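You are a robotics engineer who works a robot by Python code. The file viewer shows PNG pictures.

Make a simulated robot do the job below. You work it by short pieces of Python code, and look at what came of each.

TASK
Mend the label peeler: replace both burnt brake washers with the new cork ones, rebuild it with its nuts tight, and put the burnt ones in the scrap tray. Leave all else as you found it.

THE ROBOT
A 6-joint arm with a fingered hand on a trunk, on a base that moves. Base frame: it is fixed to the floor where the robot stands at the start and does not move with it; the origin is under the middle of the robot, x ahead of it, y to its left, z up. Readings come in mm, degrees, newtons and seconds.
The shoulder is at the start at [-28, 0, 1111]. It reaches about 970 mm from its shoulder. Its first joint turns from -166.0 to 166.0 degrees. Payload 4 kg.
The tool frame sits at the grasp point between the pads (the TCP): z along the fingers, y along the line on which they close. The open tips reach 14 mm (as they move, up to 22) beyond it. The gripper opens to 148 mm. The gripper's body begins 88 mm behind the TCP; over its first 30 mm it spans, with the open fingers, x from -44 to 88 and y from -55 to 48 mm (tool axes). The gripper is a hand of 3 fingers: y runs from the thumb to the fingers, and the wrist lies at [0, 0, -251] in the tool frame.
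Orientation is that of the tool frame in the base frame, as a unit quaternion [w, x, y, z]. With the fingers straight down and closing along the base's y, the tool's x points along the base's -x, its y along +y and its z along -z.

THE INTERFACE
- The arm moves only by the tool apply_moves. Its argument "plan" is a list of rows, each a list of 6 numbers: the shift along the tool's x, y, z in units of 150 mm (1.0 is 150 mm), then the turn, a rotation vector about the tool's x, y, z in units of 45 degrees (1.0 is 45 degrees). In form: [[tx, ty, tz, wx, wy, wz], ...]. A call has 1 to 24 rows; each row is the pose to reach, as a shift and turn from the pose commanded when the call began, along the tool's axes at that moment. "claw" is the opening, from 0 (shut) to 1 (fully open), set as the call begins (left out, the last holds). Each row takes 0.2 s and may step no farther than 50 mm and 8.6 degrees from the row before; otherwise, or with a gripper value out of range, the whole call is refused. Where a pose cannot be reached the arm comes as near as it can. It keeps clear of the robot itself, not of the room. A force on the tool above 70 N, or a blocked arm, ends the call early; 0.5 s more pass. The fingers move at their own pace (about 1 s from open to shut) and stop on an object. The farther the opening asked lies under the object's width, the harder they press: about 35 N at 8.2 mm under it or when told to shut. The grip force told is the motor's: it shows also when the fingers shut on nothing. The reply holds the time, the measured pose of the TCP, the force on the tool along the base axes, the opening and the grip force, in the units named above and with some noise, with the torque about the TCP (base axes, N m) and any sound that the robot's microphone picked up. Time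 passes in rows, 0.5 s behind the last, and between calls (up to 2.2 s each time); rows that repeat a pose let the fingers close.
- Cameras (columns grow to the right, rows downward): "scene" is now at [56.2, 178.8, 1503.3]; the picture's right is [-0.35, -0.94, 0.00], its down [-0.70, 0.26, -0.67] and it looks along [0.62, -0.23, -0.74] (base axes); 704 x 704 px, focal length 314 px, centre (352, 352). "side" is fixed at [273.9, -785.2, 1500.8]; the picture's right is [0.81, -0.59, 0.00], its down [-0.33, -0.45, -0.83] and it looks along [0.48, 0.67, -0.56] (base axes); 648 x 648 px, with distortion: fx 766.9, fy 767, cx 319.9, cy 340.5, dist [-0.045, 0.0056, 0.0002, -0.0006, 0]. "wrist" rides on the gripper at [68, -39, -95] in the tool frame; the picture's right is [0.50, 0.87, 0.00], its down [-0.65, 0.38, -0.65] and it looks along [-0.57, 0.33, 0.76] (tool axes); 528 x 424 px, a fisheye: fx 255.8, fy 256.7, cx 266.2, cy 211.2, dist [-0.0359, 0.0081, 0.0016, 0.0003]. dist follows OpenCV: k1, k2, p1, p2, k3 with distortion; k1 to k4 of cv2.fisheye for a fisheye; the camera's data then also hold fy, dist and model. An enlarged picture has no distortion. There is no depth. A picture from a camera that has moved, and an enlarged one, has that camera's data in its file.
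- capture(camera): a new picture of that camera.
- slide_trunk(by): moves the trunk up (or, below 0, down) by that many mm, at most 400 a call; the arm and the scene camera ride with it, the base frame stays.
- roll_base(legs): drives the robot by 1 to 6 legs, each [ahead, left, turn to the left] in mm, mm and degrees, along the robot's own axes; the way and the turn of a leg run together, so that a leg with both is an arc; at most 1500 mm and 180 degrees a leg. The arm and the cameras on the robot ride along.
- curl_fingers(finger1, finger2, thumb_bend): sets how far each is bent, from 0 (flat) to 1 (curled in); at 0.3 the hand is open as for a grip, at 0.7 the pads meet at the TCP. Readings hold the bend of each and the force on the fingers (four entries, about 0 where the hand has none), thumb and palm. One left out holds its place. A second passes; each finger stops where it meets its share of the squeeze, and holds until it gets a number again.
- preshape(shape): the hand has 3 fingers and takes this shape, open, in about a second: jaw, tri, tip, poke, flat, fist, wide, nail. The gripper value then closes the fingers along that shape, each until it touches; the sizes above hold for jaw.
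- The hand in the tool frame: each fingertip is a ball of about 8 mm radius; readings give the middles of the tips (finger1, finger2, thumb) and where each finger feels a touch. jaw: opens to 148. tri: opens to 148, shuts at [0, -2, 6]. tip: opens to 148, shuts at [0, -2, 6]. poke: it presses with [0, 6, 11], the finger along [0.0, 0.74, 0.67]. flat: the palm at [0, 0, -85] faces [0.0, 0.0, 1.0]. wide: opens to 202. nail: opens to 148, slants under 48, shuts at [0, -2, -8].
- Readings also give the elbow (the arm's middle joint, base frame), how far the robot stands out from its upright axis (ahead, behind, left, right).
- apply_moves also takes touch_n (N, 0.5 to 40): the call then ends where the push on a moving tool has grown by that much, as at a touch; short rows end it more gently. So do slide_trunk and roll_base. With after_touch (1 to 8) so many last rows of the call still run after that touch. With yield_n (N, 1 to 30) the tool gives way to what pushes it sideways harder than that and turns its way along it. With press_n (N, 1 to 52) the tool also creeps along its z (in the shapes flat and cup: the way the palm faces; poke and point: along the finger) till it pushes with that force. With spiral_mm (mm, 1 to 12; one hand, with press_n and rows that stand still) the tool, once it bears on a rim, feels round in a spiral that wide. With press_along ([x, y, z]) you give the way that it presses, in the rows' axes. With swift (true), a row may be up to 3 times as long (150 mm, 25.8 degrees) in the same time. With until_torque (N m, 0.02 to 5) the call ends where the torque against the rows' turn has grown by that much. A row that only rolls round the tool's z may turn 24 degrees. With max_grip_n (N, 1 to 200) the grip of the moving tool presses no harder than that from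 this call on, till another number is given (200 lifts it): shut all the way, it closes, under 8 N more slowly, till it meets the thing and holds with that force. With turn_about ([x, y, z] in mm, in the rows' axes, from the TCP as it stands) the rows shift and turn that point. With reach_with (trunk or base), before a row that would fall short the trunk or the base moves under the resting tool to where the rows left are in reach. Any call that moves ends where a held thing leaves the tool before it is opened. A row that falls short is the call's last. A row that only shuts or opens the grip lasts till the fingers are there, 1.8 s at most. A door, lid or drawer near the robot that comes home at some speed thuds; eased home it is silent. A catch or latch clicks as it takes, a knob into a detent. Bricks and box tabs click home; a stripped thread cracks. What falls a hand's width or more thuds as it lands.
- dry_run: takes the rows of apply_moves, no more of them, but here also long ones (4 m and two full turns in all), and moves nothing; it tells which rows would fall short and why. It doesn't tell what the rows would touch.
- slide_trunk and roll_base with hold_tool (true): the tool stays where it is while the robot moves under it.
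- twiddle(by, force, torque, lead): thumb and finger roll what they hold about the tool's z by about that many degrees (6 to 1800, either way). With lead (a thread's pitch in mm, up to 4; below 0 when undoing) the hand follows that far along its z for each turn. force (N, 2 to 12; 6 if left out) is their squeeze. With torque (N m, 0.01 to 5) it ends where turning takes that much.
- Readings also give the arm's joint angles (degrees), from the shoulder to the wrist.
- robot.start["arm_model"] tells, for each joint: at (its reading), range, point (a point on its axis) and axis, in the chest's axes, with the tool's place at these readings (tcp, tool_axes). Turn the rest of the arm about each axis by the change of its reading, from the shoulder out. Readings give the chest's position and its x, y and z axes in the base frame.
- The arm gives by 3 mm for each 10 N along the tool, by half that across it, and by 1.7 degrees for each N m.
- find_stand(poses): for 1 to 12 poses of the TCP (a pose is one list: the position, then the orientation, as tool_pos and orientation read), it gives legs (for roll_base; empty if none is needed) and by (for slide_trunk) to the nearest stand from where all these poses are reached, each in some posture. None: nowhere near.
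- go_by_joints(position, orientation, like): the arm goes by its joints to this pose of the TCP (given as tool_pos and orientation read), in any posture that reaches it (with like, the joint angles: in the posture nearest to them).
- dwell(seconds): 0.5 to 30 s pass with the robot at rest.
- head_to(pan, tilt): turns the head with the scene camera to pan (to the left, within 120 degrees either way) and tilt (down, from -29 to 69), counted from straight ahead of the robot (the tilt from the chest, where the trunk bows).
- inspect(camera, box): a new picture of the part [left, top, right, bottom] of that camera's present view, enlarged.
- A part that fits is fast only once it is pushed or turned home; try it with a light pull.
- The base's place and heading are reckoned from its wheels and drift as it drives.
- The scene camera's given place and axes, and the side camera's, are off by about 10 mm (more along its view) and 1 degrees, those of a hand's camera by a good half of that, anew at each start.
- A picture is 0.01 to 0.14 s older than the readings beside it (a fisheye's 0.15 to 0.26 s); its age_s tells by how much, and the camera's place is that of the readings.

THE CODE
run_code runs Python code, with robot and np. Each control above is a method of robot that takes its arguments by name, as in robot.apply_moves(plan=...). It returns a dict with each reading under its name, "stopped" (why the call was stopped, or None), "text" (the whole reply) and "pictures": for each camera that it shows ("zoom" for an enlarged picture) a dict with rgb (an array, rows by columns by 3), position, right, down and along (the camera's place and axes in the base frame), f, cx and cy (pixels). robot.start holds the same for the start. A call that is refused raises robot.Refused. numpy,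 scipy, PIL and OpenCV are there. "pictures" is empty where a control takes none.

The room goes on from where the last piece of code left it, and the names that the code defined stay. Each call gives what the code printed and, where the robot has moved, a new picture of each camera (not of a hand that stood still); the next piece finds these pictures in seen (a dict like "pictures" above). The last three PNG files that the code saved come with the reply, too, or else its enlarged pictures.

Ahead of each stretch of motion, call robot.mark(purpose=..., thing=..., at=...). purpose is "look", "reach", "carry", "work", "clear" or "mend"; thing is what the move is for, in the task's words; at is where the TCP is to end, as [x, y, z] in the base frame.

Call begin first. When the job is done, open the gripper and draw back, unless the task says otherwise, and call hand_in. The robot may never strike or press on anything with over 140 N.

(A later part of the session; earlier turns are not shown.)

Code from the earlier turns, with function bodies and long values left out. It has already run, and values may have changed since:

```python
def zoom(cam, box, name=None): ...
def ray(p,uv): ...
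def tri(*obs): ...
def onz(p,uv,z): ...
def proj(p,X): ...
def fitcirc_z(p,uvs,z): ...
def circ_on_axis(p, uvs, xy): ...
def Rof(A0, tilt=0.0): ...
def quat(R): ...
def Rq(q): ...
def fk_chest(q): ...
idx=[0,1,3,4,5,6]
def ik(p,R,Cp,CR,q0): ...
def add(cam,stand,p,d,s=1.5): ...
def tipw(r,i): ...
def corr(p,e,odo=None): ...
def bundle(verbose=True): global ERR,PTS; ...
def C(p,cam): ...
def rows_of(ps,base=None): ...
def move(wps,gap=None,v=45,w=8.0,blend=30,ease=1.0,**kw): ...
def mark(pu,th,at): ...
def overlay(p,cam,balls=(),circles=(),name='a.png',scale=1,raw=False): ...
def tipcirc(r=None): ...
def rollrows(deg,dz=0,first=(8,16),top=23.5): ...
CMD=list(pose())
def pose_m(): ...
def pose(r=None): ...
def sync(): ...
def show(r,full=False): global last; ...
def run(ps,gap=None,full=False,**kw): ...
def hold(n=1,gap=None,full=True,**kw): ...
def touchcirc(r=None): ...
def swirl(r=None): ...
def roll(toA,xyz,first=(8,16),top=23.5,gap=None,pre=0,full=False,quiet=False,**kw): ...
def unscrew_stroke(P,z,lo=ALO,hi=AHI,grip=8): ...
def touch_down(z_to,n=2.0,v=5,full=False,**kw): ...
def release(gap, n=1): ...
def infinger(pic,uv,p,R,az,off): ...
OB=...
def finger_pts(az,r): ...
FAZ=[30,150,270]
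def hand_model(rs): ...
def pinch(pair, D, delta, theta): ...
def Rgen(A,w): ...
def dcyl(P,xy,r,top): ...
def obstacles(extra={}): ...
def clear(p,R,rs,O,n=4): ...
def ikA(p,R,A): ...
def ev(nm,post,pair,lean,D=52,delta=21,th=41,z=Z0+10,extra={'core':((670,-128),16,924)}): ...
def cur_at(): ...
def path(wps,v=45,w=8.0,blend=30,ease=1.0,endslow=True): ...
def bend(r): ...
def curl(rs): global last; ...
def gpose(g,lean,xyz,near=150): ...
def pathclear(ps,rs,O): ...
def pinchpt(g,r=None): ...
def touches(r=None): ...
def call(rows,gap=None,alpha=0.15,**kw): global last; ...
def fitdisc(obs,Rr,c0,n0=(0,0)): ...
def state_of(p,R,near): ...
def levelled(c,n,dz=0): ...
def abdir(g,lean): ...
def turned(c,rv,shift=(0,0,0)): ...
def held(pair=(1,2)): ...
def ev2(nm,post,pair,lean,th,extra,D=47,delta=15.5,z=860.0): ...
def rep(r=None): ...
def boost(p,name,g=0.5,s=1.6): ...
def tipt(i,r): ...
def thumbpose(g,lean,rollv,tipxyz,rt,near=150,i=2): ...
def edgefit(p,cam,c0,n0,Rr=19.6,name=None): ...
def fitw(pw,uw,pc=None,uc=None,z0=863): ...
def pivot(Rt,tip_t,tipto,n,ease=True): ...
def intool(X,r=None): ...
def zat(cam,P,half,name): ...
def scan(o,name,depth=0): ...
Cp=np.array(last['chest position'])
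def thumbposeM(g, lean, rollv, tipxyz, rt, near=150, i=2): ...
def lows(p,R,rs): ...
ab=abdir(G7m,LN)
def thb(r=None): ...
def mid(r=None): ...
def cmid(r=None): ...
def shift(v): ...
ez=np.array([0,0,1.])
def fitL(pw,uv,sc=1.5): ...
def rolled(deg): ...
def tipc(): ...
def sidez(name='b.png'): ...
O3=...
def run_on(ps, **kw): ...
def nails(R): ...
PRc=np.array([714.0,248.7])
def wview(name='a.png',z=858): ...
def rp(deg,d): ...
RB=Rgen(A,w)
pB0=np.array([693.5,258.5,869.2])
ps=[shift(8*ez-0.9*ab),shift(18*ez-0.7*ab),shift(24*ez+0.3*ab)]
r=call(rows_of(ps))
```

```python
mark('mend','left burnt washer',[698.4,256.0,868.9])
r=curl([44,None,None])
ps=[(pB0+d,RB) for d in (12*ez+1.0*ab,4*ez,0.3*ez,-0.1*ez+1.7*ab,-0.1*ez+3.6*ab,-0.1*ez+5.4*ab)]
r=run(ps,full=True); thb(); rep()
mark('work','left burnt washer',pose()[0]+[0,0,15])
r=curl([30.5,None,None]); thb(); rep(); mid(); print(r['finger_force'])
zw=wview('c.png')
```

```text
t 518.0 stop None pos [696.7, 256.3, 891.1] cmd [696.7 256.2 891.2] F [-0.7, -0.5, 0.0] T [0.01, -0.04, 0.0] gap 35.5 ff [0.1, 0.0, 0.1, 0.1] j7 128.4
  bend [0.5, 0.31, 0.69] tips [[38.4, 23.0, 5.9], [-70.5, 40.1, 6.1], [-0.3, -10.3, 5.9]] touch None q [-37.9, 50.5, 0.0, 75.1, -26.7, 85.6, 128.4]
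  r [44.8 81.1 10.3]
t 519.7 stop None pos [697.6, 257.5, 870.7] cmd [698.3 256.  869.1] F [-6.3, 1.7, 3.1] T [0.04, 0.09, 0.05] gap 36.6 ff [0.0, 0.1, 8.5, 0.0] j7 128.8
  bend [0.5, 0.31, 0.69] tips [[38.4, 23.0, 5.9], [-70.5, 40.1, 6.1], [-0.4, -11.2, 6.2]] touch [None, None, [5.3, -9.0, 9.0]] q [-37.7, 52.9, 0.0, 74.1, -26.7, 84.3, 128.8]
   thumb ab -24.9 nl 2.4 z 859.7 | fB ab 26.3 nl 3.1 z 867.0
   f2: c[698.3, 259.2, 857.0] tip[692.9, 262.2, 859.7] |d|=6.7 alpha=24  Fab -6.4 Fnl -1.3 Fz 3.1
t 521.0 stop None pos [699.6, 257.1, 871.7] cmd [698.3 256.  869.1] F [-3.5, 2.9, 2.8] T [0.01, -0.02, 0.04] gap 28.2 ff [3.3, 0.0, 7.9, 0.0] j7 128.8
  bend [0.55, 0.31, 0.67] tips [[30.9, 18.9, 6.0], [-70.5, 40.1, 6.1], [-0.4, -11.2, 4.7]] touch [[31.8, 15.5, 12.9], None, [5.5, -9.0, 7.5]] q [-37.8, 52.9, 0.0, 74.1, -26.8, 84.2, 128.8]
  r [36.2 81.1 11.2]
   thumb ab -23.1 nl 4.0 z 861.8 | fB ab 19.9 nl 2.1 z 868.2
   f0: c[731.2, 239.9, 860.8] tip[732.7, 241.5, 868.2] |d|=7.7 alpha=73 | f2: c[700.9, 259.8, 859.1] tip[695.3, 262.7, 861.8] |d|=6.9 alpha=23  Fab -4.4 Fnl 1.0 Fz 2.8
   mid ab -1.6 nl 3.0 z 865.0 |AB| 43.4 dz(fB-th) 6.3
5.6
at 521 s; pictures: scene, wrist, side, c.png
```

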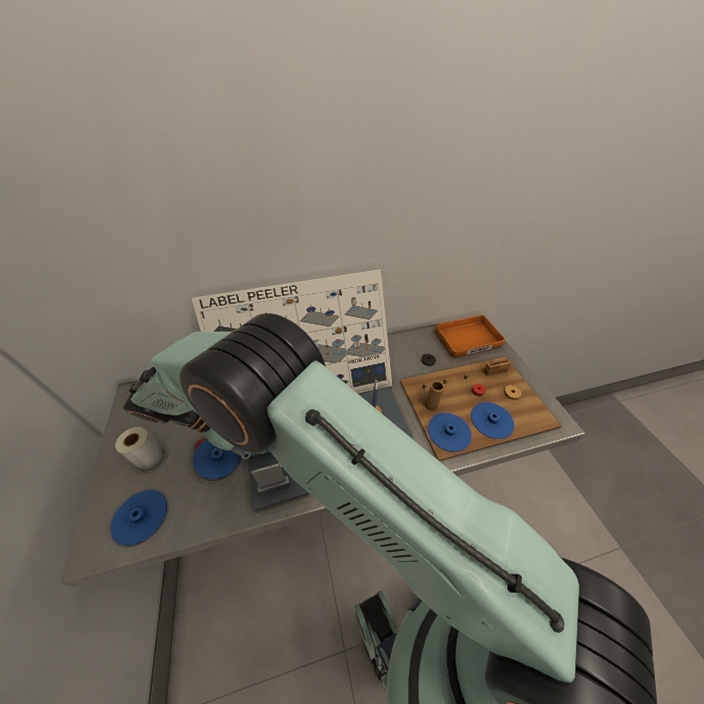

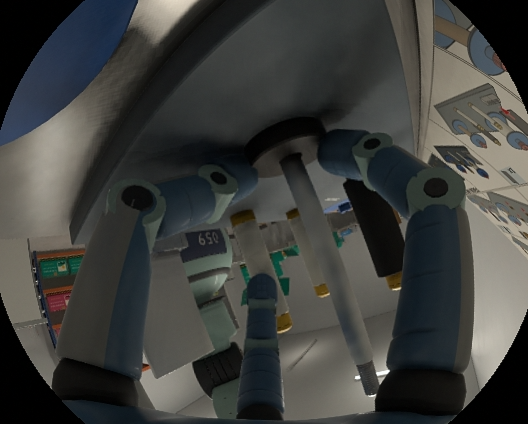

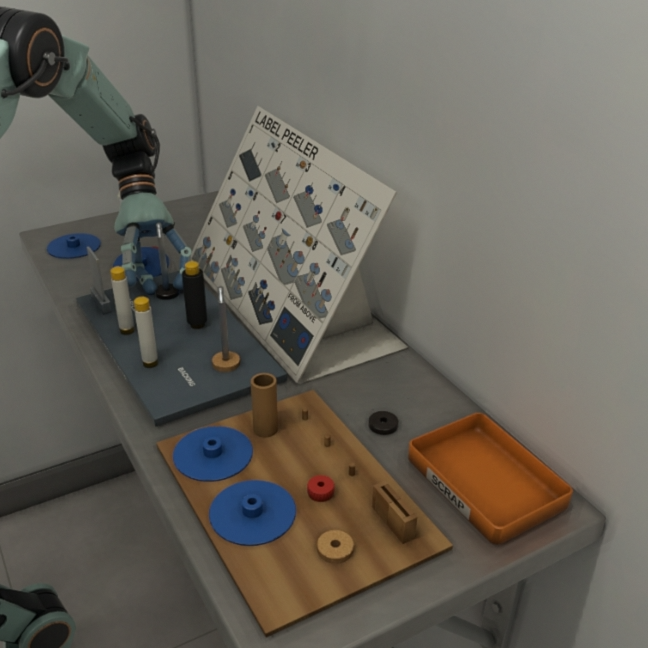

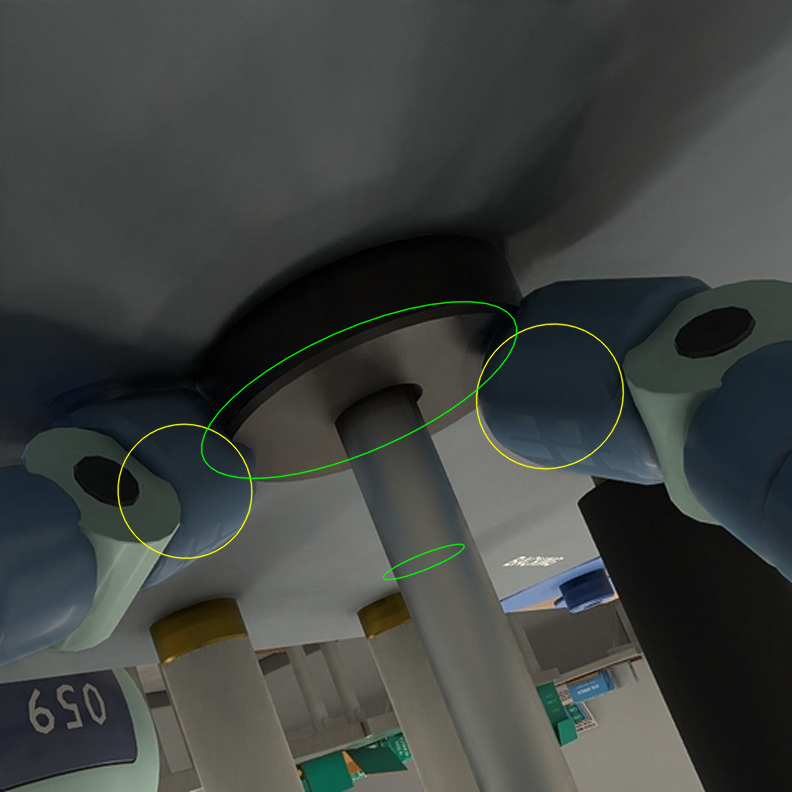

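```python
import inspect as _ins
sidez('b.png'); wview('a.png'); zat('scene',np.array([713,249,870]),60,'c.png')
```

```text
at 521 s; pictures: b.png, a.png, c.png
```

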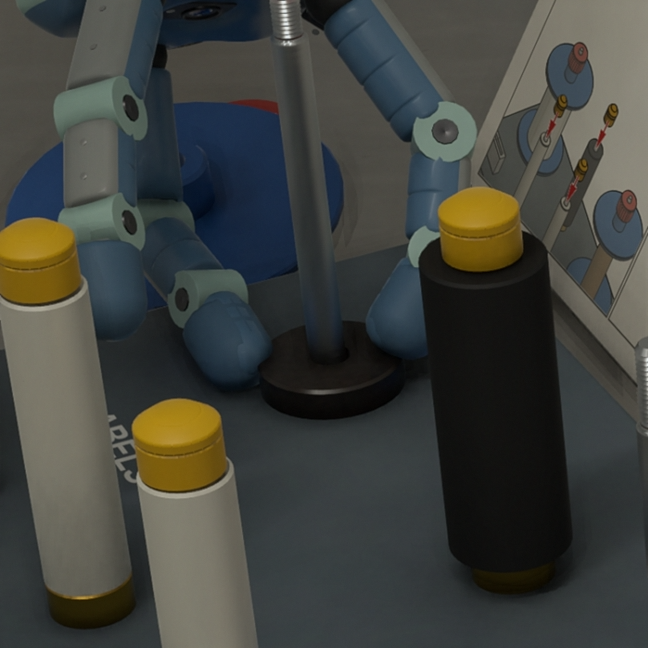

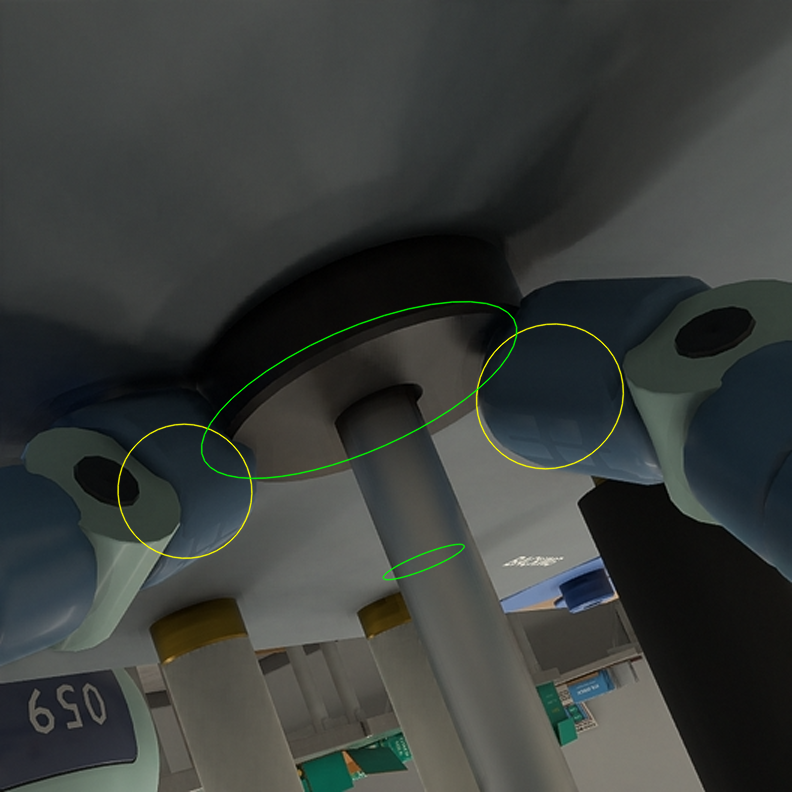

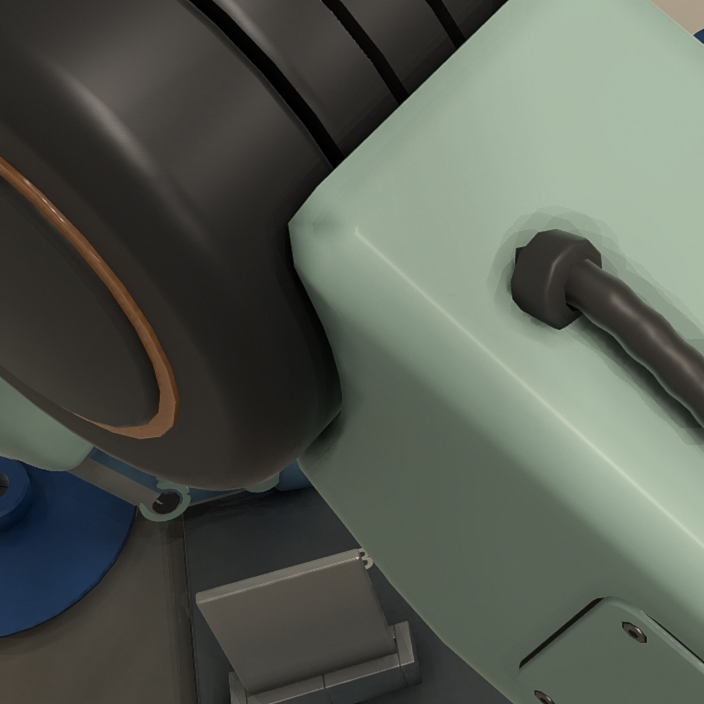

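```python
p0,_=pose()
mark('mend','burnt brake washer (left)',p0+[0,0,20])
seq=[(-0.8,0),(-1.5,0.3),(-1.5,1.2),(-1.5,2.6),(-1.5,4.6),(-1.5,8),(-1.5,12.5),(-1.5,17),(-1.0,19.5),(0.0,20)]
r=run([shift(a*ab+z*ez) for a,z in seq],full=True,alpha=0)
rep(); thb(); mid(); cmid(); sidez('b.png')
```

```text
t 522.9 stop stopped in row 8: the held thing left the tool; the commanded pose is now the measured one pos [696.5, 255.8, 878.3] cmd [696.5 255.8 878.3] F [0.0, -0.1, 0.9] T [0.01, 0.0, 0.02] gap 22.8 ff [0.1, 0.0, 0.0, 0.0] j7 128.9
  bend [0.58, 0.31, 0.67] tips [[26.8, 15.7, 5.5], [-70.5, 40.1, 6.1], [-0.4, -11.2, 4.7]] touch None q [-37.8, 51.9, 0.0, 74.9, -26.8, 84.5, 128.9]
     Fab 0.0 Fnl -0.1 Fz 0.9
   thumb ab -25.2 nl 1.4 z 868.4 | fB ab 12.5 nl -0.5 z 874.6
   mid ab -6.4 nl 0.5 z 871.5 |AB| 38.3 dz(fB-th) 6.1
   no pair contact
at 523 s; pictures: scene, wrist, side, b.png
```

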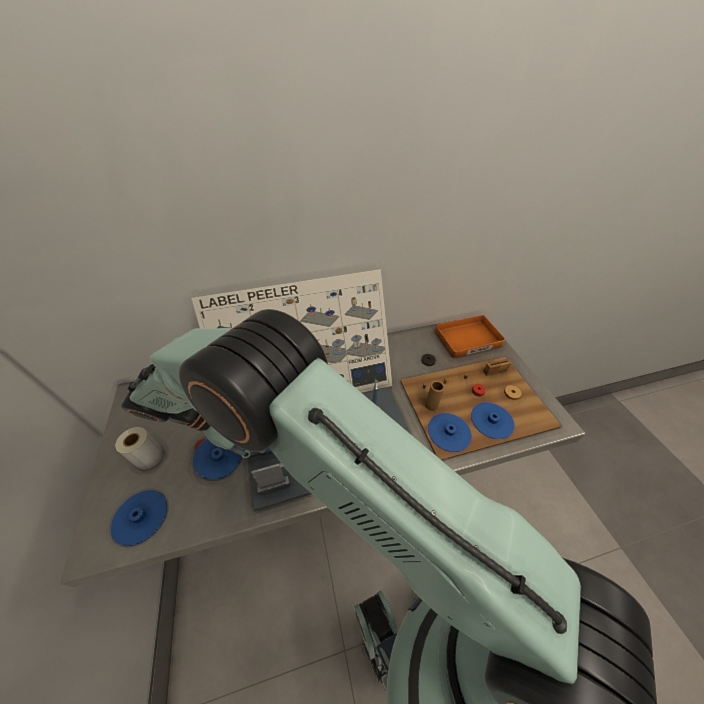

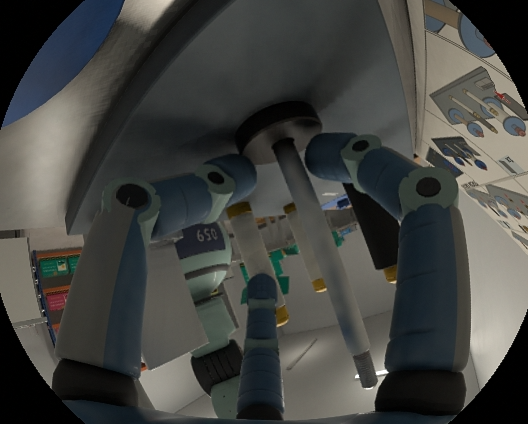

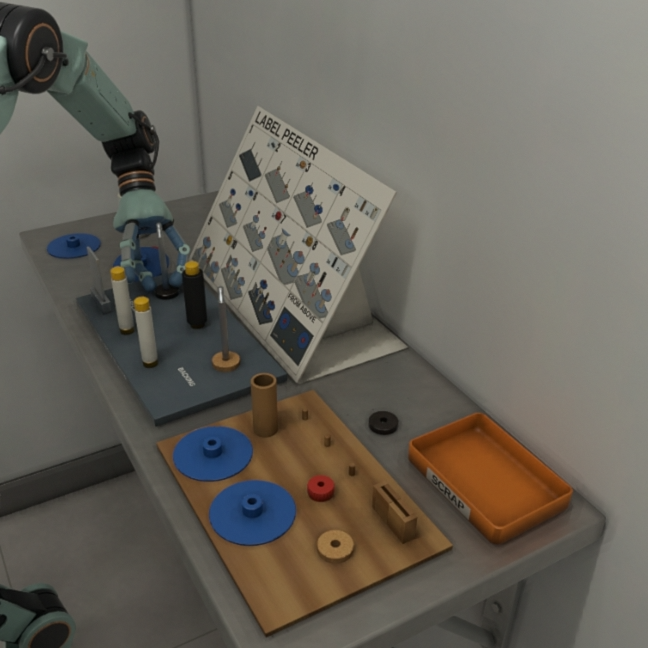

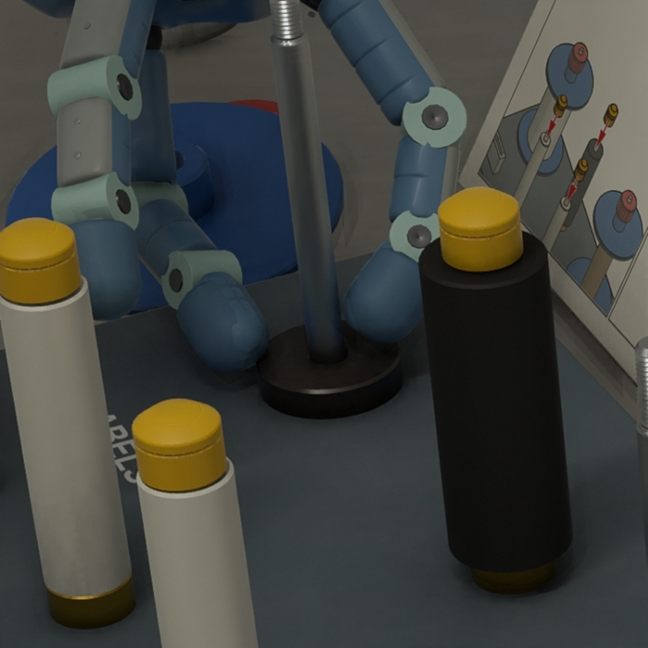

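```python
print(FAZ, OB, idx, Cp)
print(robot.start['arm_model'])
zoom('side',[90,170,250,330],'c.png')
```

```text
[30, 150, 270] {'K': array([708.21404786, 135.24600416]), 'W1': array([612.40508936, 182.07213436]), 'W2': array([604.95299527,  82.45621598]), 'p1': array([611.4474335 , 301.72182248]), 'p2': array([607.73336245, 253.44567688]), 'L': array([712.35295154, 250.08284446])} [0, 1, 3, 4, 5, 6] [ 228.7   37.8 1115.9]
{'at': [40.23, 2.98, 0.0, 102.04, 5.78, 68.69, -132.05], 'range': [[-164.0, 164.0], [-84.0, 118.0], [0.0, 0.0], [2.0, 147.0], [-164.0, 164.0], [-115.0, 115.0], [-172.0, 172.0]], 'point': [[30.0, 0.0, -167.5], [30.0, 0.0, 0.0], [34.5, -3.8, 112.2], [73.8, -37.1, 371.9], [162.9, -112.4, 380.0], [336.2, -259.0, 319.1], [346.3, -259.0, 249.8]], 'axis': [[0.0, 0.0, -1.0], [0.6459, 0.7634, 0.0], [0.0, 0.0, 0.0], [0.6459, 0.7634, 0.0], [0.7374, -0.6238, -0.2591], [0.6625, 0.7427, 0.0972], [0.1452, 0.0, -0.9894]], 'slides': [False, False, False, False, False, False, False], 'tcp': [372.6, -259.0, 71.1], 'tool_axes': [[-0.9894, -0.0002, -0.1452], [-0.0002, 1.0, 0.0], [0.1452, 0.0, -0.9894]]}
at 523 s; pictures: c.png
```

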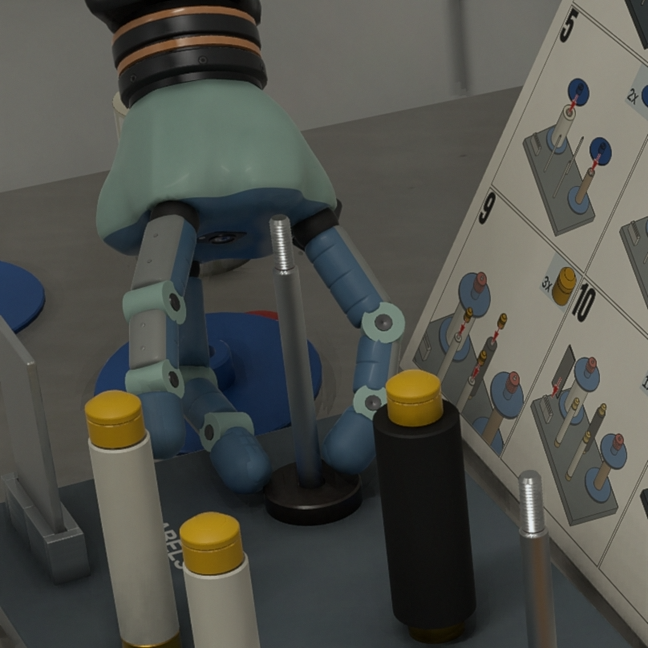

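```python
def poseAB(A,B,theta,centre,abv=None):
    abv=ab if abv is None else abv; nv=np.cross(ez,abv)
    A=np.array(A,float);B=np.array(B,float); u=(B-A)/np.linalg.norm(B-A)
    zt=np.array([0,0,1.])-u*u[2]; zt/=np.linalg.norm(zt); h=np.cross(zt,u)
    if h@[-0.866,0.5,0]<0: h=-h
    th=np.radians(theta); up=-np.cos(th)*zt+np.sin(th)*h; nt=-np.sin(th)*zt-np.cos(th)*h
    R=np.c_[abv,nv,ez]@np.array([u,nt,up]); assert np.linalg.det(R)>0.99
    return np.array(centre,float)-R@(A+B)/2,R
print(O3.keys())
Ox=obstacles({'L':(PRc,5,980),'lf':((725,379),50,855),'hub':((723.5,377),12,863),'roll':((784.6,523.1),30,915)})
for th in (20,23,26,30):
    p,R=poseAB([0,12,2],tipt(0,54),th,[*PRc,875])
    print(th,p.round(1),clear(p,R,[62,80,8],Ox),clear(p-[0,0,16],R,[54,80,8],Ox,3),state_of(p,R,150)[1:],ikA(p,R,state_of(p,R,150)[1]))
print(cur_at(), clear(*pose(),[62,80,11],Ox))
```

```text
dict_keys(['K', 'W1', 'W2', 'plate', 'card', 'Lpost', 'roll', 'lf', 'lfhub'])
20 [693.8 271.7 872.7] [(-1.0, 'palm', 'L'), (2.6, 'f1', 'plate'), (14.8, 'f0', 'L'), (19.6, 'f2', 'L')] [(-1.0, 'palm', 'L'), (2.6, 'f1', 'plate'), (9.6, 'f0', 'L')] (np.float64(-8.415358576420806), array([-20.39351233,  -1.96845693])) ([-35.0, 40.0, 92.0, -21.0, 60.0, 148.0], np.float64(0.0))
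23 [693.7 271.6 872.1] [(2.5, 'f1', 'plate'), (3.8, 'palm', 'L'), (17.4, 'f0', 'L'), (19.4, 'f2', 'L')] [(2.5, 'f1', 'plate'), (3.8, 'palm', 'L'), (9.6, 'f0', 'L')] (np.float64(-8.292142964663602), array([-23.23427608,  -2.94334062])) ([-36.0, 42.0, 89.0, -21.0, 63.0, 148.0], np.float64(0.0))
26 [693.7 271.4 871.5] [(2.4, 'f1', 'plate'), (8.7, 'palm', 'L'), (17.4, 'f0', 'L'), (19.1, 'f2', 'L')] [(2.4, 'f1', 'plate'), (8.1, 'f2', 'lf'), (8.7, 'palm', 'L')] (np.float64(-8.167609610022625), array([-26.07222432,  -3.9266278 ])) ([-36.0, 44.0, 86.0, -22.0, 67.0, 148.0], np.float64(0.0))
30 [693.5 271.2 870.8] [(2.3, 'f1', 'plate'), (14.9, 'palm', 'L'), (17.4, 'f0', 'L'), (17.9, 'f2', 'lf')] [(2.3, 'f1', 'plate'), (3.9, 'f2', 'lf'), (9.6, 'f0', 'L')] (np.float64(-7.999177666280277), array([-29.85165971,  -5.2510099 ])) ([-37.0, 46.0, 82.0, -23.0, 72.0, 148.0], np.float64(0.0))
(array([696.5, 255.8, 878.3]), np.float64(11.908962658641853), array([-36.26213357, -20.38574648])) [(9.7, 'f2', 'L'), (18.3, 'palm', 'L'), (23.0, 'f1', 'W1'), (25.3, 'f2', 'lf')]
at 523 s; pictures: none, as the robot has not moved
```

```python
pH,RH=poseAB([0,12,2],tipt(0,54),23,[*PRc,880])
def lerp(p1,R1,n,ease=True): return pivot(R1,np.zeros(3),p1,n,ease)
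ps=lerp(pH,RH,5)
print(clear(*pose(),[64,55,11],Ox,2), pathclear(ps,[64,55,11],Ox))
assert pathclear(ps,[64,55,11],Ox)[0]>2
mark('mend','burnt brake washer (left)',pH)
last=curl([64,55,None])
r=run(ps,full=True)
r=robot.curl_fingers(thumb_bend=0.82); last=r; show(r,True); thb()
zoom('side',[90,170,250,330],'c.png'); wview('a.png')
```

```text
[(9.7, 'f2', 'L'), (18.3, 'palm', 'L')] (3.8, 'palm', 'L', 4)
t 524.2 stop None pos [696.4, 255.8, 878.4] cmd [696.5 255.8 878.3] F [0.0, 0.0, 0.1] T [0.0, 0.0, -0.01] gap 54.6 ff [0.0, 0.0, 0.1, 0.1] j7 128.9
  bend [0.39, 0.39, 0.69] tips [[56.2, 31.6, 6.1], [-56.0, 32.2, 8.6], [0.5, -9.6, 6.3]] touch None q [-37.8, 51.9, 0.0, 74.9, -26.8, 84.5, 128.9]
  r [64.5 64.6  9.6]
t 525.7 stop None pos [694.1, 272.3, 875.9] cmd [693.8 271.7 876.9] F [-0.3, -0.5, -0.1] T [-0.04, -0.01, 0.0] gap 55.7 ff [0.0, 0.0, 0.1, 0.1] j7 147.5
  bend [0.39, 0.44, 0.69] tips [[56.5, 33.1, 6.1], [-48.8, 27.8, 5.6], [0.5, -9.6, 6.3]] touch None q [-36.0, 41.4, 0.0, 88.8, -21.4, 63.7, 147.5]
t 526.8 stop None pos [694.2, 272.3, 876.0] cmd [693.8 271.7 876.9] F [0.0, -0.5, 0.2] T [-0.02, 0.0, 0.0] gap 47.4 ff [0.0, 0.0, 0.0, 0.1] j7 147.4
  bend [0.39, 0.44, 0.88] tips [[56.5, 33.1, 6.1], [-48.8, 27.8, 5.6], [0.5, 10.3, -8.3]] touch None q [-36.0, 41.4, 0.0, 88.8, -21.4, 63.7, 147.4]
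   thumb ab -25.4 nl 6.5 z 887.6 | fB ab 35.9 nl -1.3 z 880.6
at 527 s; pictures: scene, wrist, side, c.png, a.png
```

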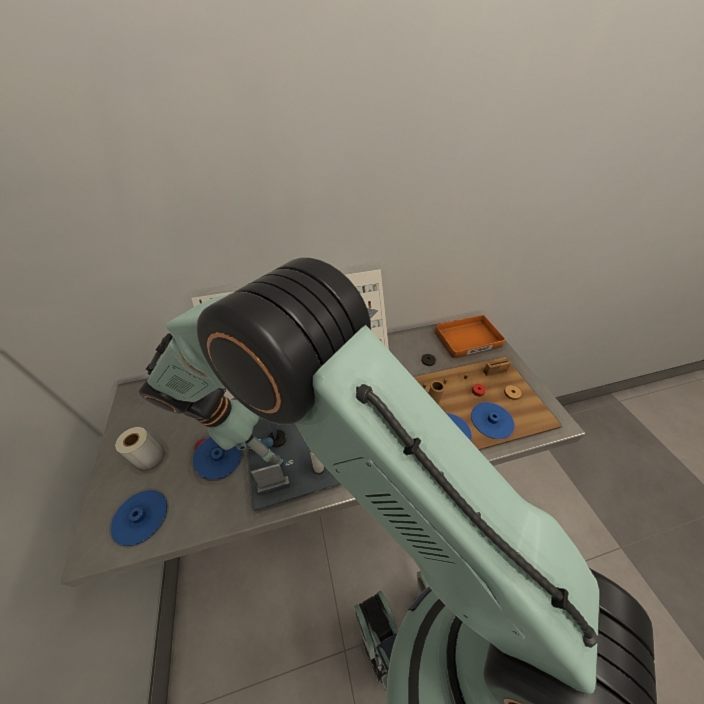

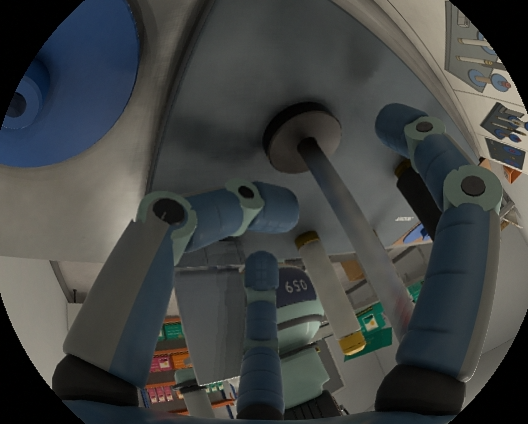

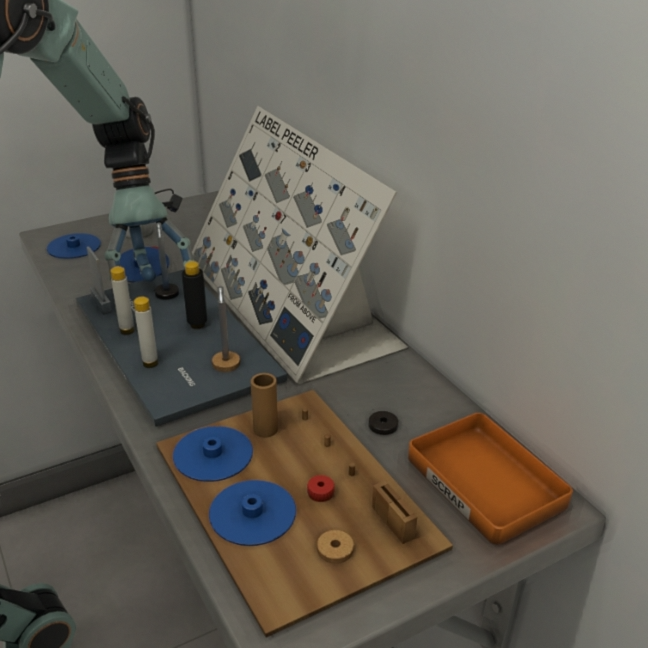

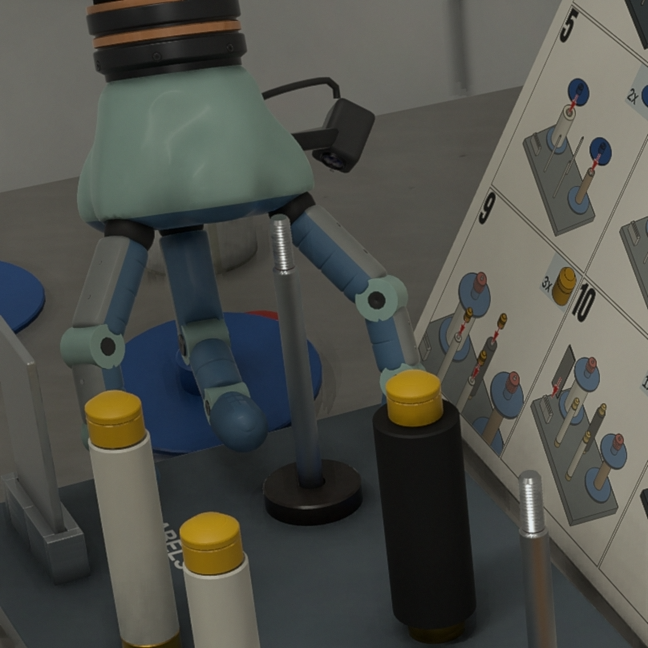

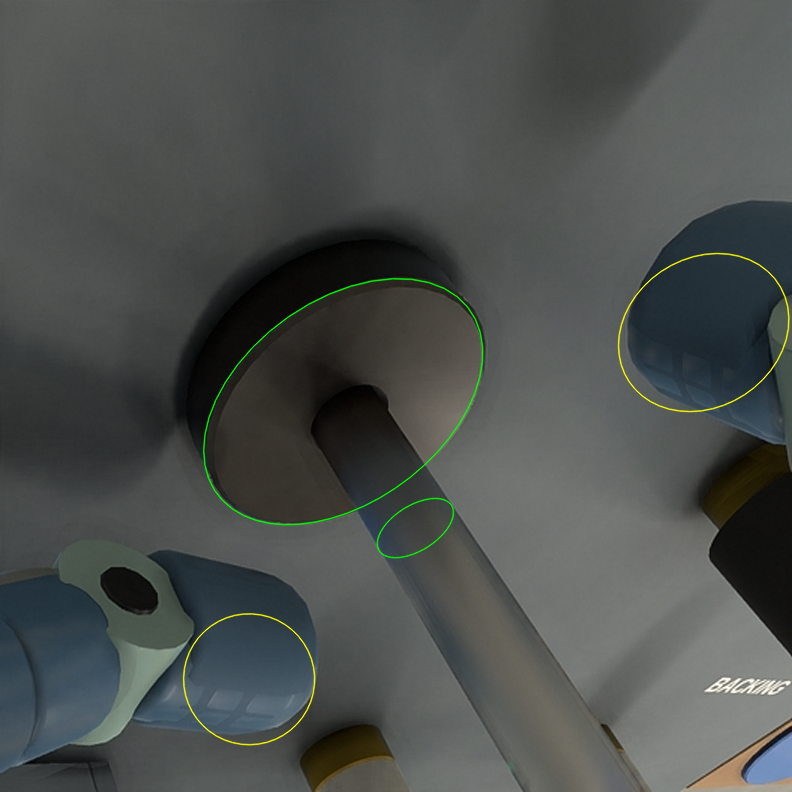

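```python
pw=robot.capture(camera='wrist')['pictures']['wrist']
p,R=pose_m()
def infw(pic,uv,az,off):
    o,d=ray(C(pic,'wrist'),uv); o=R.T@(o-p); d=R.T@d
    e=np.array([np.cos(np.radians(az)),np.sin(np.radians(az)),0]); n=np.array([-e[1],e[0],0])
    s=np.sign(o@n)*off
    X=o+d*(s-o@n)/(d@n); return np.array([X@e,X[2]]).round(1)
for off in (10,12):
    print(off,'thumb pip',infw(pw,(168,210),270,off),'dip',infw(pw,(246,191),270,off),'| f1 pip',infw(pw,(473,187),30,off),'dip',infw(pw,(425,127),30,off))
zt_=zoom('wrist',[130,130,310,290],'a.png'); zf_=zoom('wrist',[350,80,520,230],'b.png')
```

```text
10 thumb pip [ 33.9 -38.4] dip [ 10.7 -14.4] | f1 pip [ 68.8 -49.7] dip [ 72.2 -16.9]
12 thumb pip [ 33.8 -40.3] dip [ 11.6 -17.3] | f1 pip [ 67.5 -51.3] dip [ 70.7 -19.8]
at 527 s; pictures: a.png, b.png
```

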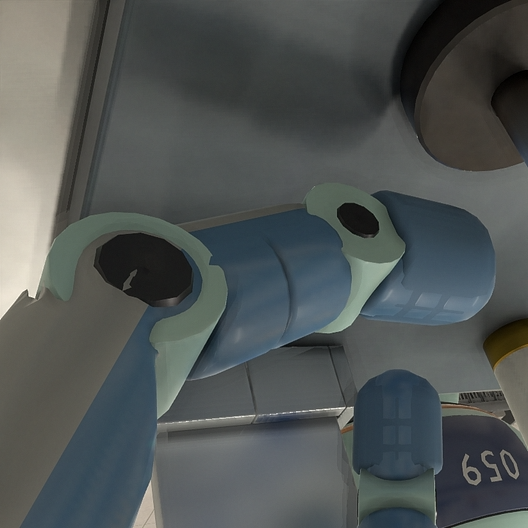

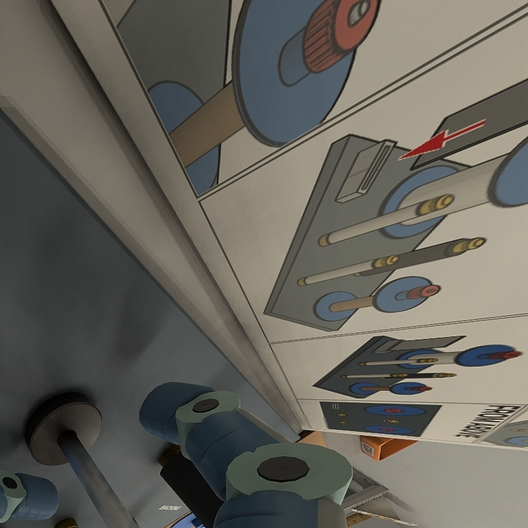

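```python
r=robot.curl_fingers(thumb_bend=1.0); last=r; show(r,True); thb()
pw=robot.capture(camera='wrist')['pictures']['wrist']; boost(pw,'a.png',g=0.7,s=2)
zoom('side',[90,170,250,330],'c.png')
```

```text
t 528.1 stop None pos [694.2, 272.3, 876.0] cmd [693.8 271.7 876.9] F [0.0, 0.2, 0.4] T [0.03, 0.01, 0.01] gap 50.1 ff [0.1, 0.0, 0.0, 0.1] j7 147.4
  bend [0.39, 0.44, 1.0] tips [[56.5, 33.1, 6.1], [-48.8, 27.8, 5.6], [0.0, 26.5, -25.4]] touch None q [-36.0, 41.4, 0.0, 88.8, -21.4, 63.7, 147.4]
   thumb ab -22.3 nl -1.1 z 909.7 | fB ab 35.9 nl -1.3 z 880.6
at 528 s; pictures: scene, wrist, side, a.png, c.png
```

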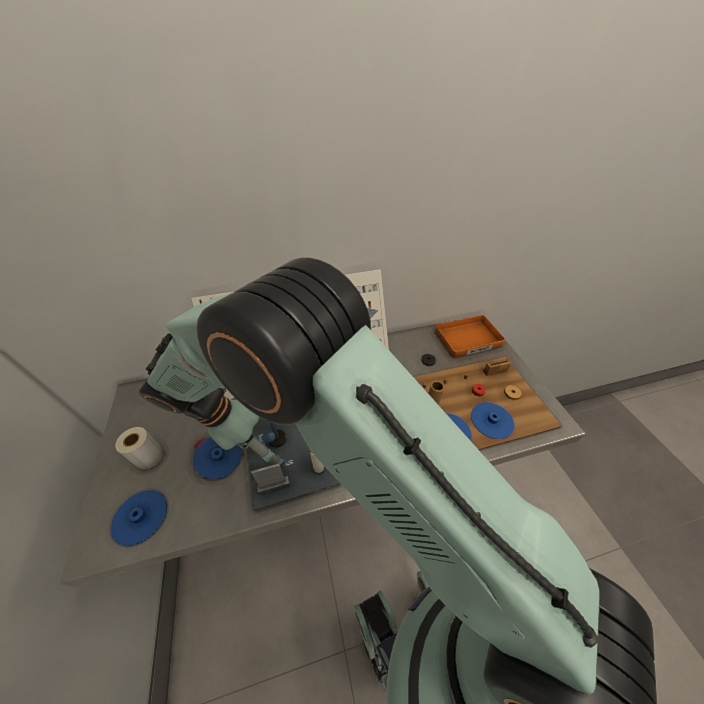

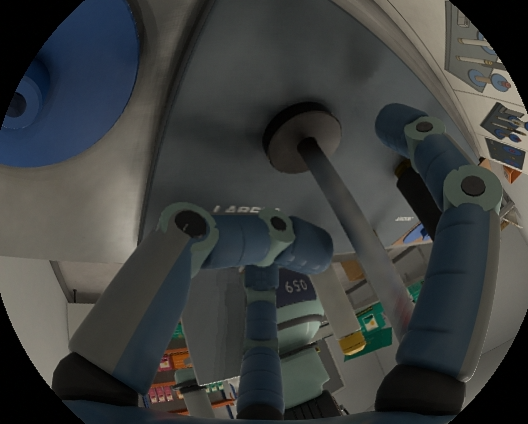

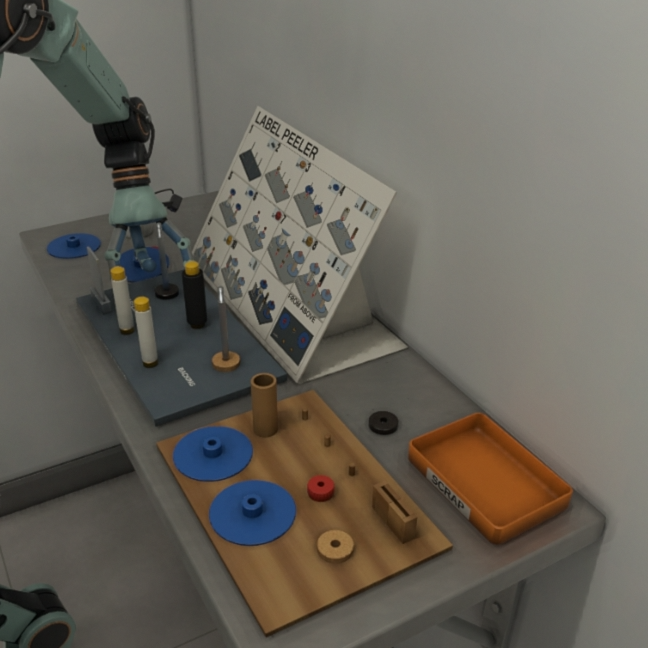

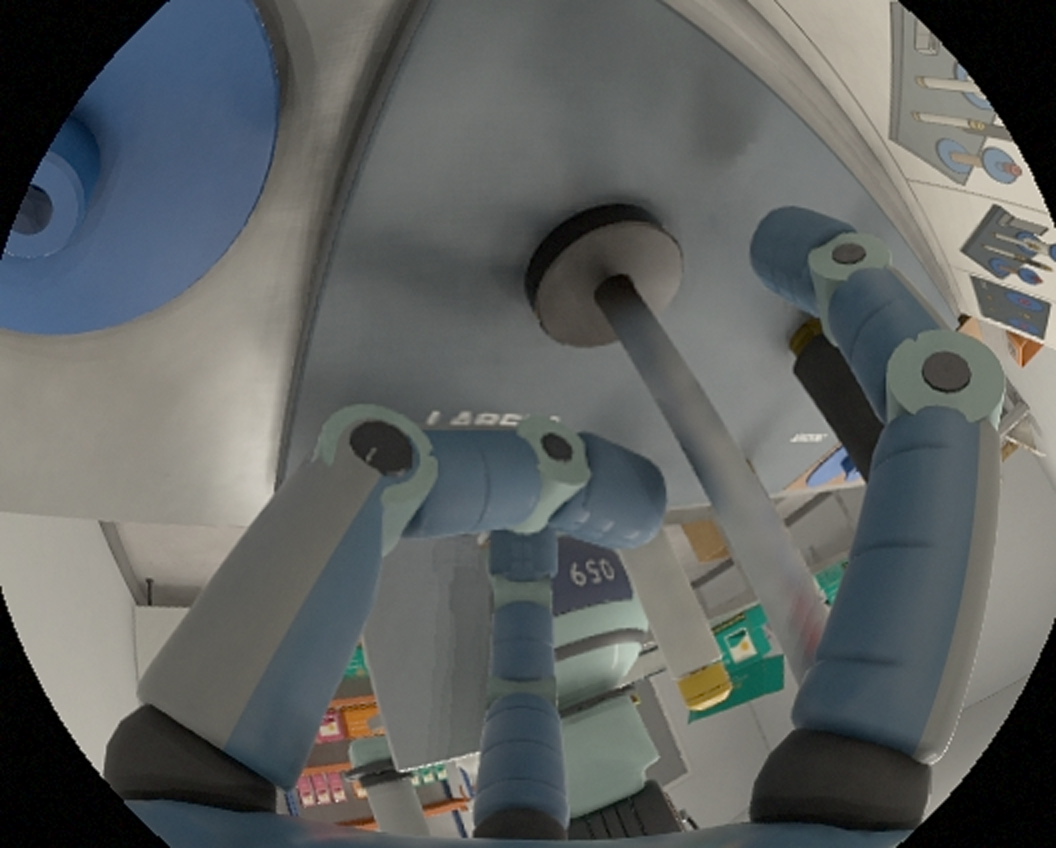

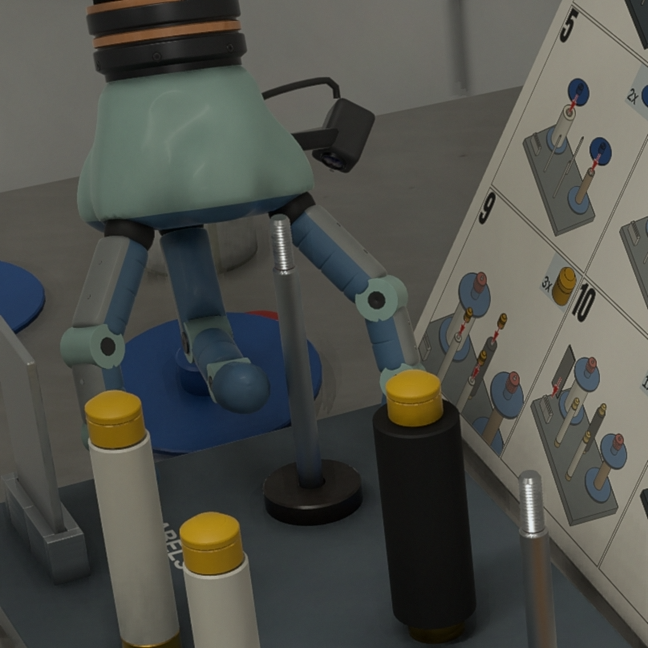

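```python
p,R=pose_m()
for off in (9,10,11): print(off,'pip',infw(pw,(190.5,223),270,off),'dip',infw(pw,(278,223),270,off))
for uv in [(143,240),(152,180),(170,105),(190,55),(215,2)]:
    o,d=ray(C(pw,'wrist'),uv); print(uv,(o+d*(850.8-o[2])/d[2]).round(1))
zoom('wrist',[140,170,350,300],'a.png')
```

```text
9 pip [ 26.5 -38.7] dip [ -3.3 -22.9]
10 pip [ 26.6 -39.7] dip [ -2.6 -24.2]
11 pip [ 26.7 -40.6] dip [ -1.9 -25.5]
(143, 240) [622.9 319.3 850.8]
(152, 180) [677.3 316.5 850.8]
(170, 105) [719.3 314.4 850.8]
(190, 55) [741.2 312.  850.8]
(215, 2) [762.7 310.2 850.8]
at 528 s; pictures: a.png
```

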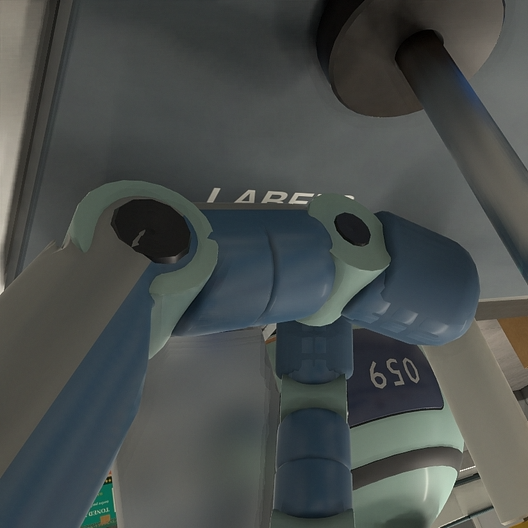

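```python
_hm_old=hand_model
def chain(J,az):
    J=np.array(J,float); e=np.array([np.cos(np.radians(az)),np.sin(np.radians(az)),0]); P=np.outer(J[:,0],e)+np.outer(J[:,1],[0,0,1]); out=[]
    for a,b in zip(P[:-1],P[1:]): out+=[a+(b-a)*s for s in np.linspace(0,1,8)]
    return np.array(out)
def hand_model(rs):
    M=_hm_old([8 if x is None else x for x in rs])
    if rs[2] is None: M['f2']=(chain([(37,-88),(26.6,-39),(-3.3,-23),(-26.5,-25.4)],270),10)
    return M
def nailpts(i,r):
    s=np.radians(np.interp(r,[8,24,36,50,65],[50,45,39,29,17])); e=np.array([np.cos(np.radians(FAZ[i])),np.sin(np.radians(FAZ[i])),0]); t=np.array([-e[1],e[0],0])
    c=(-np.sin(s)*5.06+np.cos(s)*7.66)*e+np.array([0,0,np.cos(s)*5.06+np.sin(s)*7.66]); return np.array([c+4.8*t,c-4.8*t])
def poseFF(r1,r2,theta,centre,lean):
    # finger1+finger2 level, thumb on the low side; lean = azimuth towards which the hand's body lies
    A=tipt(1,r2);B=tipt(0,r1); u=(B-A)/np.linalg.norm(B-A); zt=np.array([0,0,1.]); h=np.cross(zt,u)
    th=np.radians(theta); up=-np.cos(th)*zt+np.sin(th)*h; nt=-np.sin(th)*zt-np.cos(th)*h
    nv=np.array([np.cos(np.radians(lean)),np.sin(np.radians(lean)),0]); av=np.cross(nv,ez)
    R=np.c_[av,nv,ez]@np.array([u,nt,up]); assert np.linalg.det(R)>0.99
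    return np.array(centre,float)-R@(A+B)/2,R
def other(r,D): return -r/2+np.sqrt(D*D-0.75*r*r)
for r1 in (8,14,20,29,38,44):
  r2=other(r1,50)
  for th in (44,48,52):
    p,R=poseFF(r1,r2,th,[0,0,8],90)
    T=hand_model([r1,r2,None])['f2'][0]@R.T+p
    dw=np.min(np.hypot(np.maximum(np.hypot(T[:,0],T[:,1])-20,0),np.maximum(T[:,2]-8,0)))
    dp=np.min(np.hypot(T[:,0],T[:,1]))-5
    M=hand_model([r1,r2,None]); ff=min(np.linalg.norm(M['f2'][0][:,None]-M[k][0][None],axis=2).min() for k in('f0','f1'))
    print(r1,round(r2,1),th,'depth %.2f %.2f'%(-(nailpts(0,r1)@R.T)[:,2].min(),-(nailpts(1,r2)@R.T)[:,2].min()),'pip z %.1f y %.0f dip z %.1f'%(T[7,2],T[7,1],T[15,2]),'to washer %.1f post %.1f ff %.1f'%(dw,dp,ff),lows(p,R,[r1,r2,None]))
```

```text
8 45.5 44 depth 8.04 8.95 pip z 18.8 y 53 dip z 26.5 to washer 20.7 post 8.3 ff 25.7 {'palm': 31.0, 'cam': 54.0}
8 45.5 48 depth 7.68 8.74 pip z 15.0 y 54 dip z 24.9 to washer 19.8 post 10.0 ff 25.7 {'palm': 24.0, 'cam': 47.0}
8 45.5 52 depth 7.29 8.48 pip z 11.2 y 54 dip z 23.2 to washer 18.9 post 11.8 ff 25.7 {'palm': 16.0, 'cam': 41.0}
14 41.5 44 depth 8.18 8.81 pip z 15.5 y 57 dip z 24.0 to washer 18.3 post 8.3 ff 29.4 {'palm': 29.0, 'cam': 45.0}
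14 41.5 48 depth 7.84 8.57 pip z 11.6 y 57 dip z 22.2 to washer 17.3 post 10.2 ff 29.4 {'palm': 22.0, 'cam': 38.0}
14 41.5 52 depth 7.46 8.29 pip z 7.6 y 57 dip z 20.4 to washer 16.3 post 12.1 ff 29.4 {'palm': 14.0, 'cam': 31.0}
20 36.9 44 depth 8.33 8.71 pip z 13.2 y 59 dip z 22.2 to washer 16.5 post 8.2 ff 32.8 {'palm': 29.0, 'cam': 37.0}
20 36.9 48 depth 8.01 8.44 pip z 9.1 y 59 dip z 20.3 to washer 15.4 post 10.2 ff 32.8 {'palm': 21.0, 'cam': 29.0}
20 36.9 52 depth 7.64 8.13 pip z 4.9 y 59 dip z 18.3 to washer 14.4 post 12.2 ff 32.8 {'palm': 13.0, 'cam': 21.0}
29 28.7 44 depth 8.53 8.52 pip z 11.8 y 61 dip z 21.1 to washer 15.4 post 8.1 ff 38.1 {'palm': 30.0, 'cam': 26.0}
29 28.7 48 depth 8.23 8.22 pip z 7.6 y 61 dip z 19.1 to washer 14.2 post 10.2 ff 38.1 {'palm': 23.0, 'cam': 18.0}
29 28.7 52 depth 7.89 7.88 pip z 3.3 y 61 dip z 17.0 to washer 13.2 post 12.2 ff 38.1 {'palm': 15.0, 'cam': 10.0}
38 18.6 44 depth 8.73 8.30 pip z 13.6 y 59 dip z 22.5 to washer 16.8 post 8.2 ff 32.0 {'palm': 29.0, 'cam': 19.0}
38 18.6 48 depth 8.47 7.97 pip z 9.5 y 59 dip z 20.6 to washer 15.7 post 10.2 ff 32.0 {'palm': 21.0, 'cam': 10.0}
38 18.6 52 depth 8.16 7.60 pip z 5.4 y 59 dip z 18.7 to washer 14.7 post 12.2 ff 32.0 {'palm': 13.0, 'cam': 1.0}
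44 10.4 44 depth 8.89 8.09 pip z 17.4 y 55 dip z 25.5 to washer 19.7 post 8.3 ff 27.2 {'palm': 30.0, 'cam': 15.0}
44 10.4 48 depth 8.67 7.74 pip z 13.6 y 55 dip z 23.8 to washer 18.7 post 10.1 ff 27.2 {'palm': 23.0, 'cam': 6.0}
44 10.4 52 depth 8.40 7.36 pip z 9.7 y 56 dip z 22.0 to washer 17.8 post 12.0 ff 27.2 {'palm': 15.0, 'cam': -3.0}
at 528 s; pictures: none, as the robot has not moved
```

```python
r1,r2=12,other(12,52); print(r2)
for LN2 in (70,80,86,95,105):
    nv=np.array([np.cos(np.radians(LN2)),np.sin(np.radians(LN2)),0]); av=np.cross(nv,ez)
    p,R=poseFF(r1,r2,50,np.r_[PRc,859],LN2); st=state_of(p,R,0)
    print(LN2,p.round(1),clear(p+5*av,R,[65,56,None],Ox,4),clear(p,R,[12,56,None],Ox,4),ikA(p,R,st[1]))
LN2=86; nv=np.array([np.cos(np.radians(LN2)),np.sin(np.radians(LN2)),0]); av=np.cross(nv,ez)
pF,RF=poseFF(r1,r2,50,np.r_[PRc,859],LN2)
def via(wps,ns):
    sv=[CMD[0].copy(),CMD[1].copy()]; out=[]
    for (p,R),n in zip(wps,ns):
        out+=pivot(R,np.zeros(3),p,n,False); CMD[0],CMD[1]=out[-1]
    CMD[0],CMD[1]=sv; return out
ps=lerp(pF+5*av+3*nv+[0,0,14],RF,8)
for q in ps: print(clear(*q,[65,56,None],Ox,2), round(float((hand_model([65,56,None])['f1'][0]@q[1].T+q[0])[:,2].min()),1))
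```

```text
44.950956811427986
70 [734.5 252.2 855.9] [(-15.7, 'cam', 'card'), (5.0, 'f2', 'L'), (14.2, 'palm', 'lf'), (16.8, 'f1', 'L')] [(-19.9, 'cam', 'card'), (1.7, 'f2', 'L'), (11.0, 'f0', 'L'), (14.2, 'palm', 'lf')] ([-36.0, 66.0, 52.0, -29.0, 100.0, 172.0], np.float64(4.0))
80 [733.6 255.7 855.9] [(-11.8, 'cam', 'card'), (5.0, 'f2', 'L'), (14.2, 'palm', 'lf'), (15.4, 'palm', 'hub')] [(-7.5, 'cam', 'card'), (1.7, 'f2', 'L'), (11.0, 'f0', 'L'), (13.6, 'palm', 'hub')] ([-38.0, 62.0, 61.0, -35.0, 93.0, 170.0], np.float64(0.0))
86 [732.7 257.7 855.9] [(-2.8, 'cam', 'card'), (5.0, 'f2', 'L'), (9.8, 'palm', 'hub'), (11.7, 'f2', 'lf')] [(1.5, 'cam', 'card'), (1.7, 'f2', 'L'), (8.2, 'palm', 'hub'), (10.4, 'f2', 'lf')] ([-40.0, 60.0, 66.0, -38.0, 89.0, 169.0], np.float64(0.0))
95 [731.1 260.5 855.9] [(5.0, 'f2', 'L'), (7.3, 'f2', 'lf'), (8.1, 'palm', 'hub'), (12.5, 'cam', 'card')] [(1.7, 'f2', 'L'), (6.9, 'f2', 'lf'), (9.8, 'palm', 'hub'), (11.0, 'f0', 'L')] ([-42.0, 58.0, 73.0, -43.0, 83.0, 168.0], np.float64(0.0))
105 [728.8 263.3 855.9] [(4.5, 'f2', 'lf'), (5.0, 'f2', 'L'), (12.7, 'palm', 'hub'), (14.2, 'palm', 'lf')] [(1.7, 'f2', 'L'), (5.1, 'f2', 'lf'), (11.0, 'f0', 'L'), (13.9, 'palm', 'hub')] ([-44.0, 54.0, 81.0, -49.0, 77.0, 167.0], np.float64(0.0))
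[(4.9, 'f2', 'L'), (7.2, 'palm', 'L')] 884.7
[(1.7, 'f2', 'L'), (11.9, 'palm', 'L')] 883.8
[(-1.4, 'f2', 'L'), (17.3, 'palm', 'L')] 882.5
[(-2.9, 'f2', 'L'), (23.7, 'palm', 'L')] 881.0
[(-1.8, 'f2', 'L'), (23.4, 'cam', 'card')] 879.3
[(1.2, 'f2', 'L'), (15.6, 'cam', 'card')] 877.6
[(4.5, 'f2', 'L'), (8.9, 'cam', 'card')] 876.1
[(4.2, 'cam', 'card'), (7.1, 'f2', 'L')] 874.9
at 528 s; pictures: none, as the robot has not moved
```

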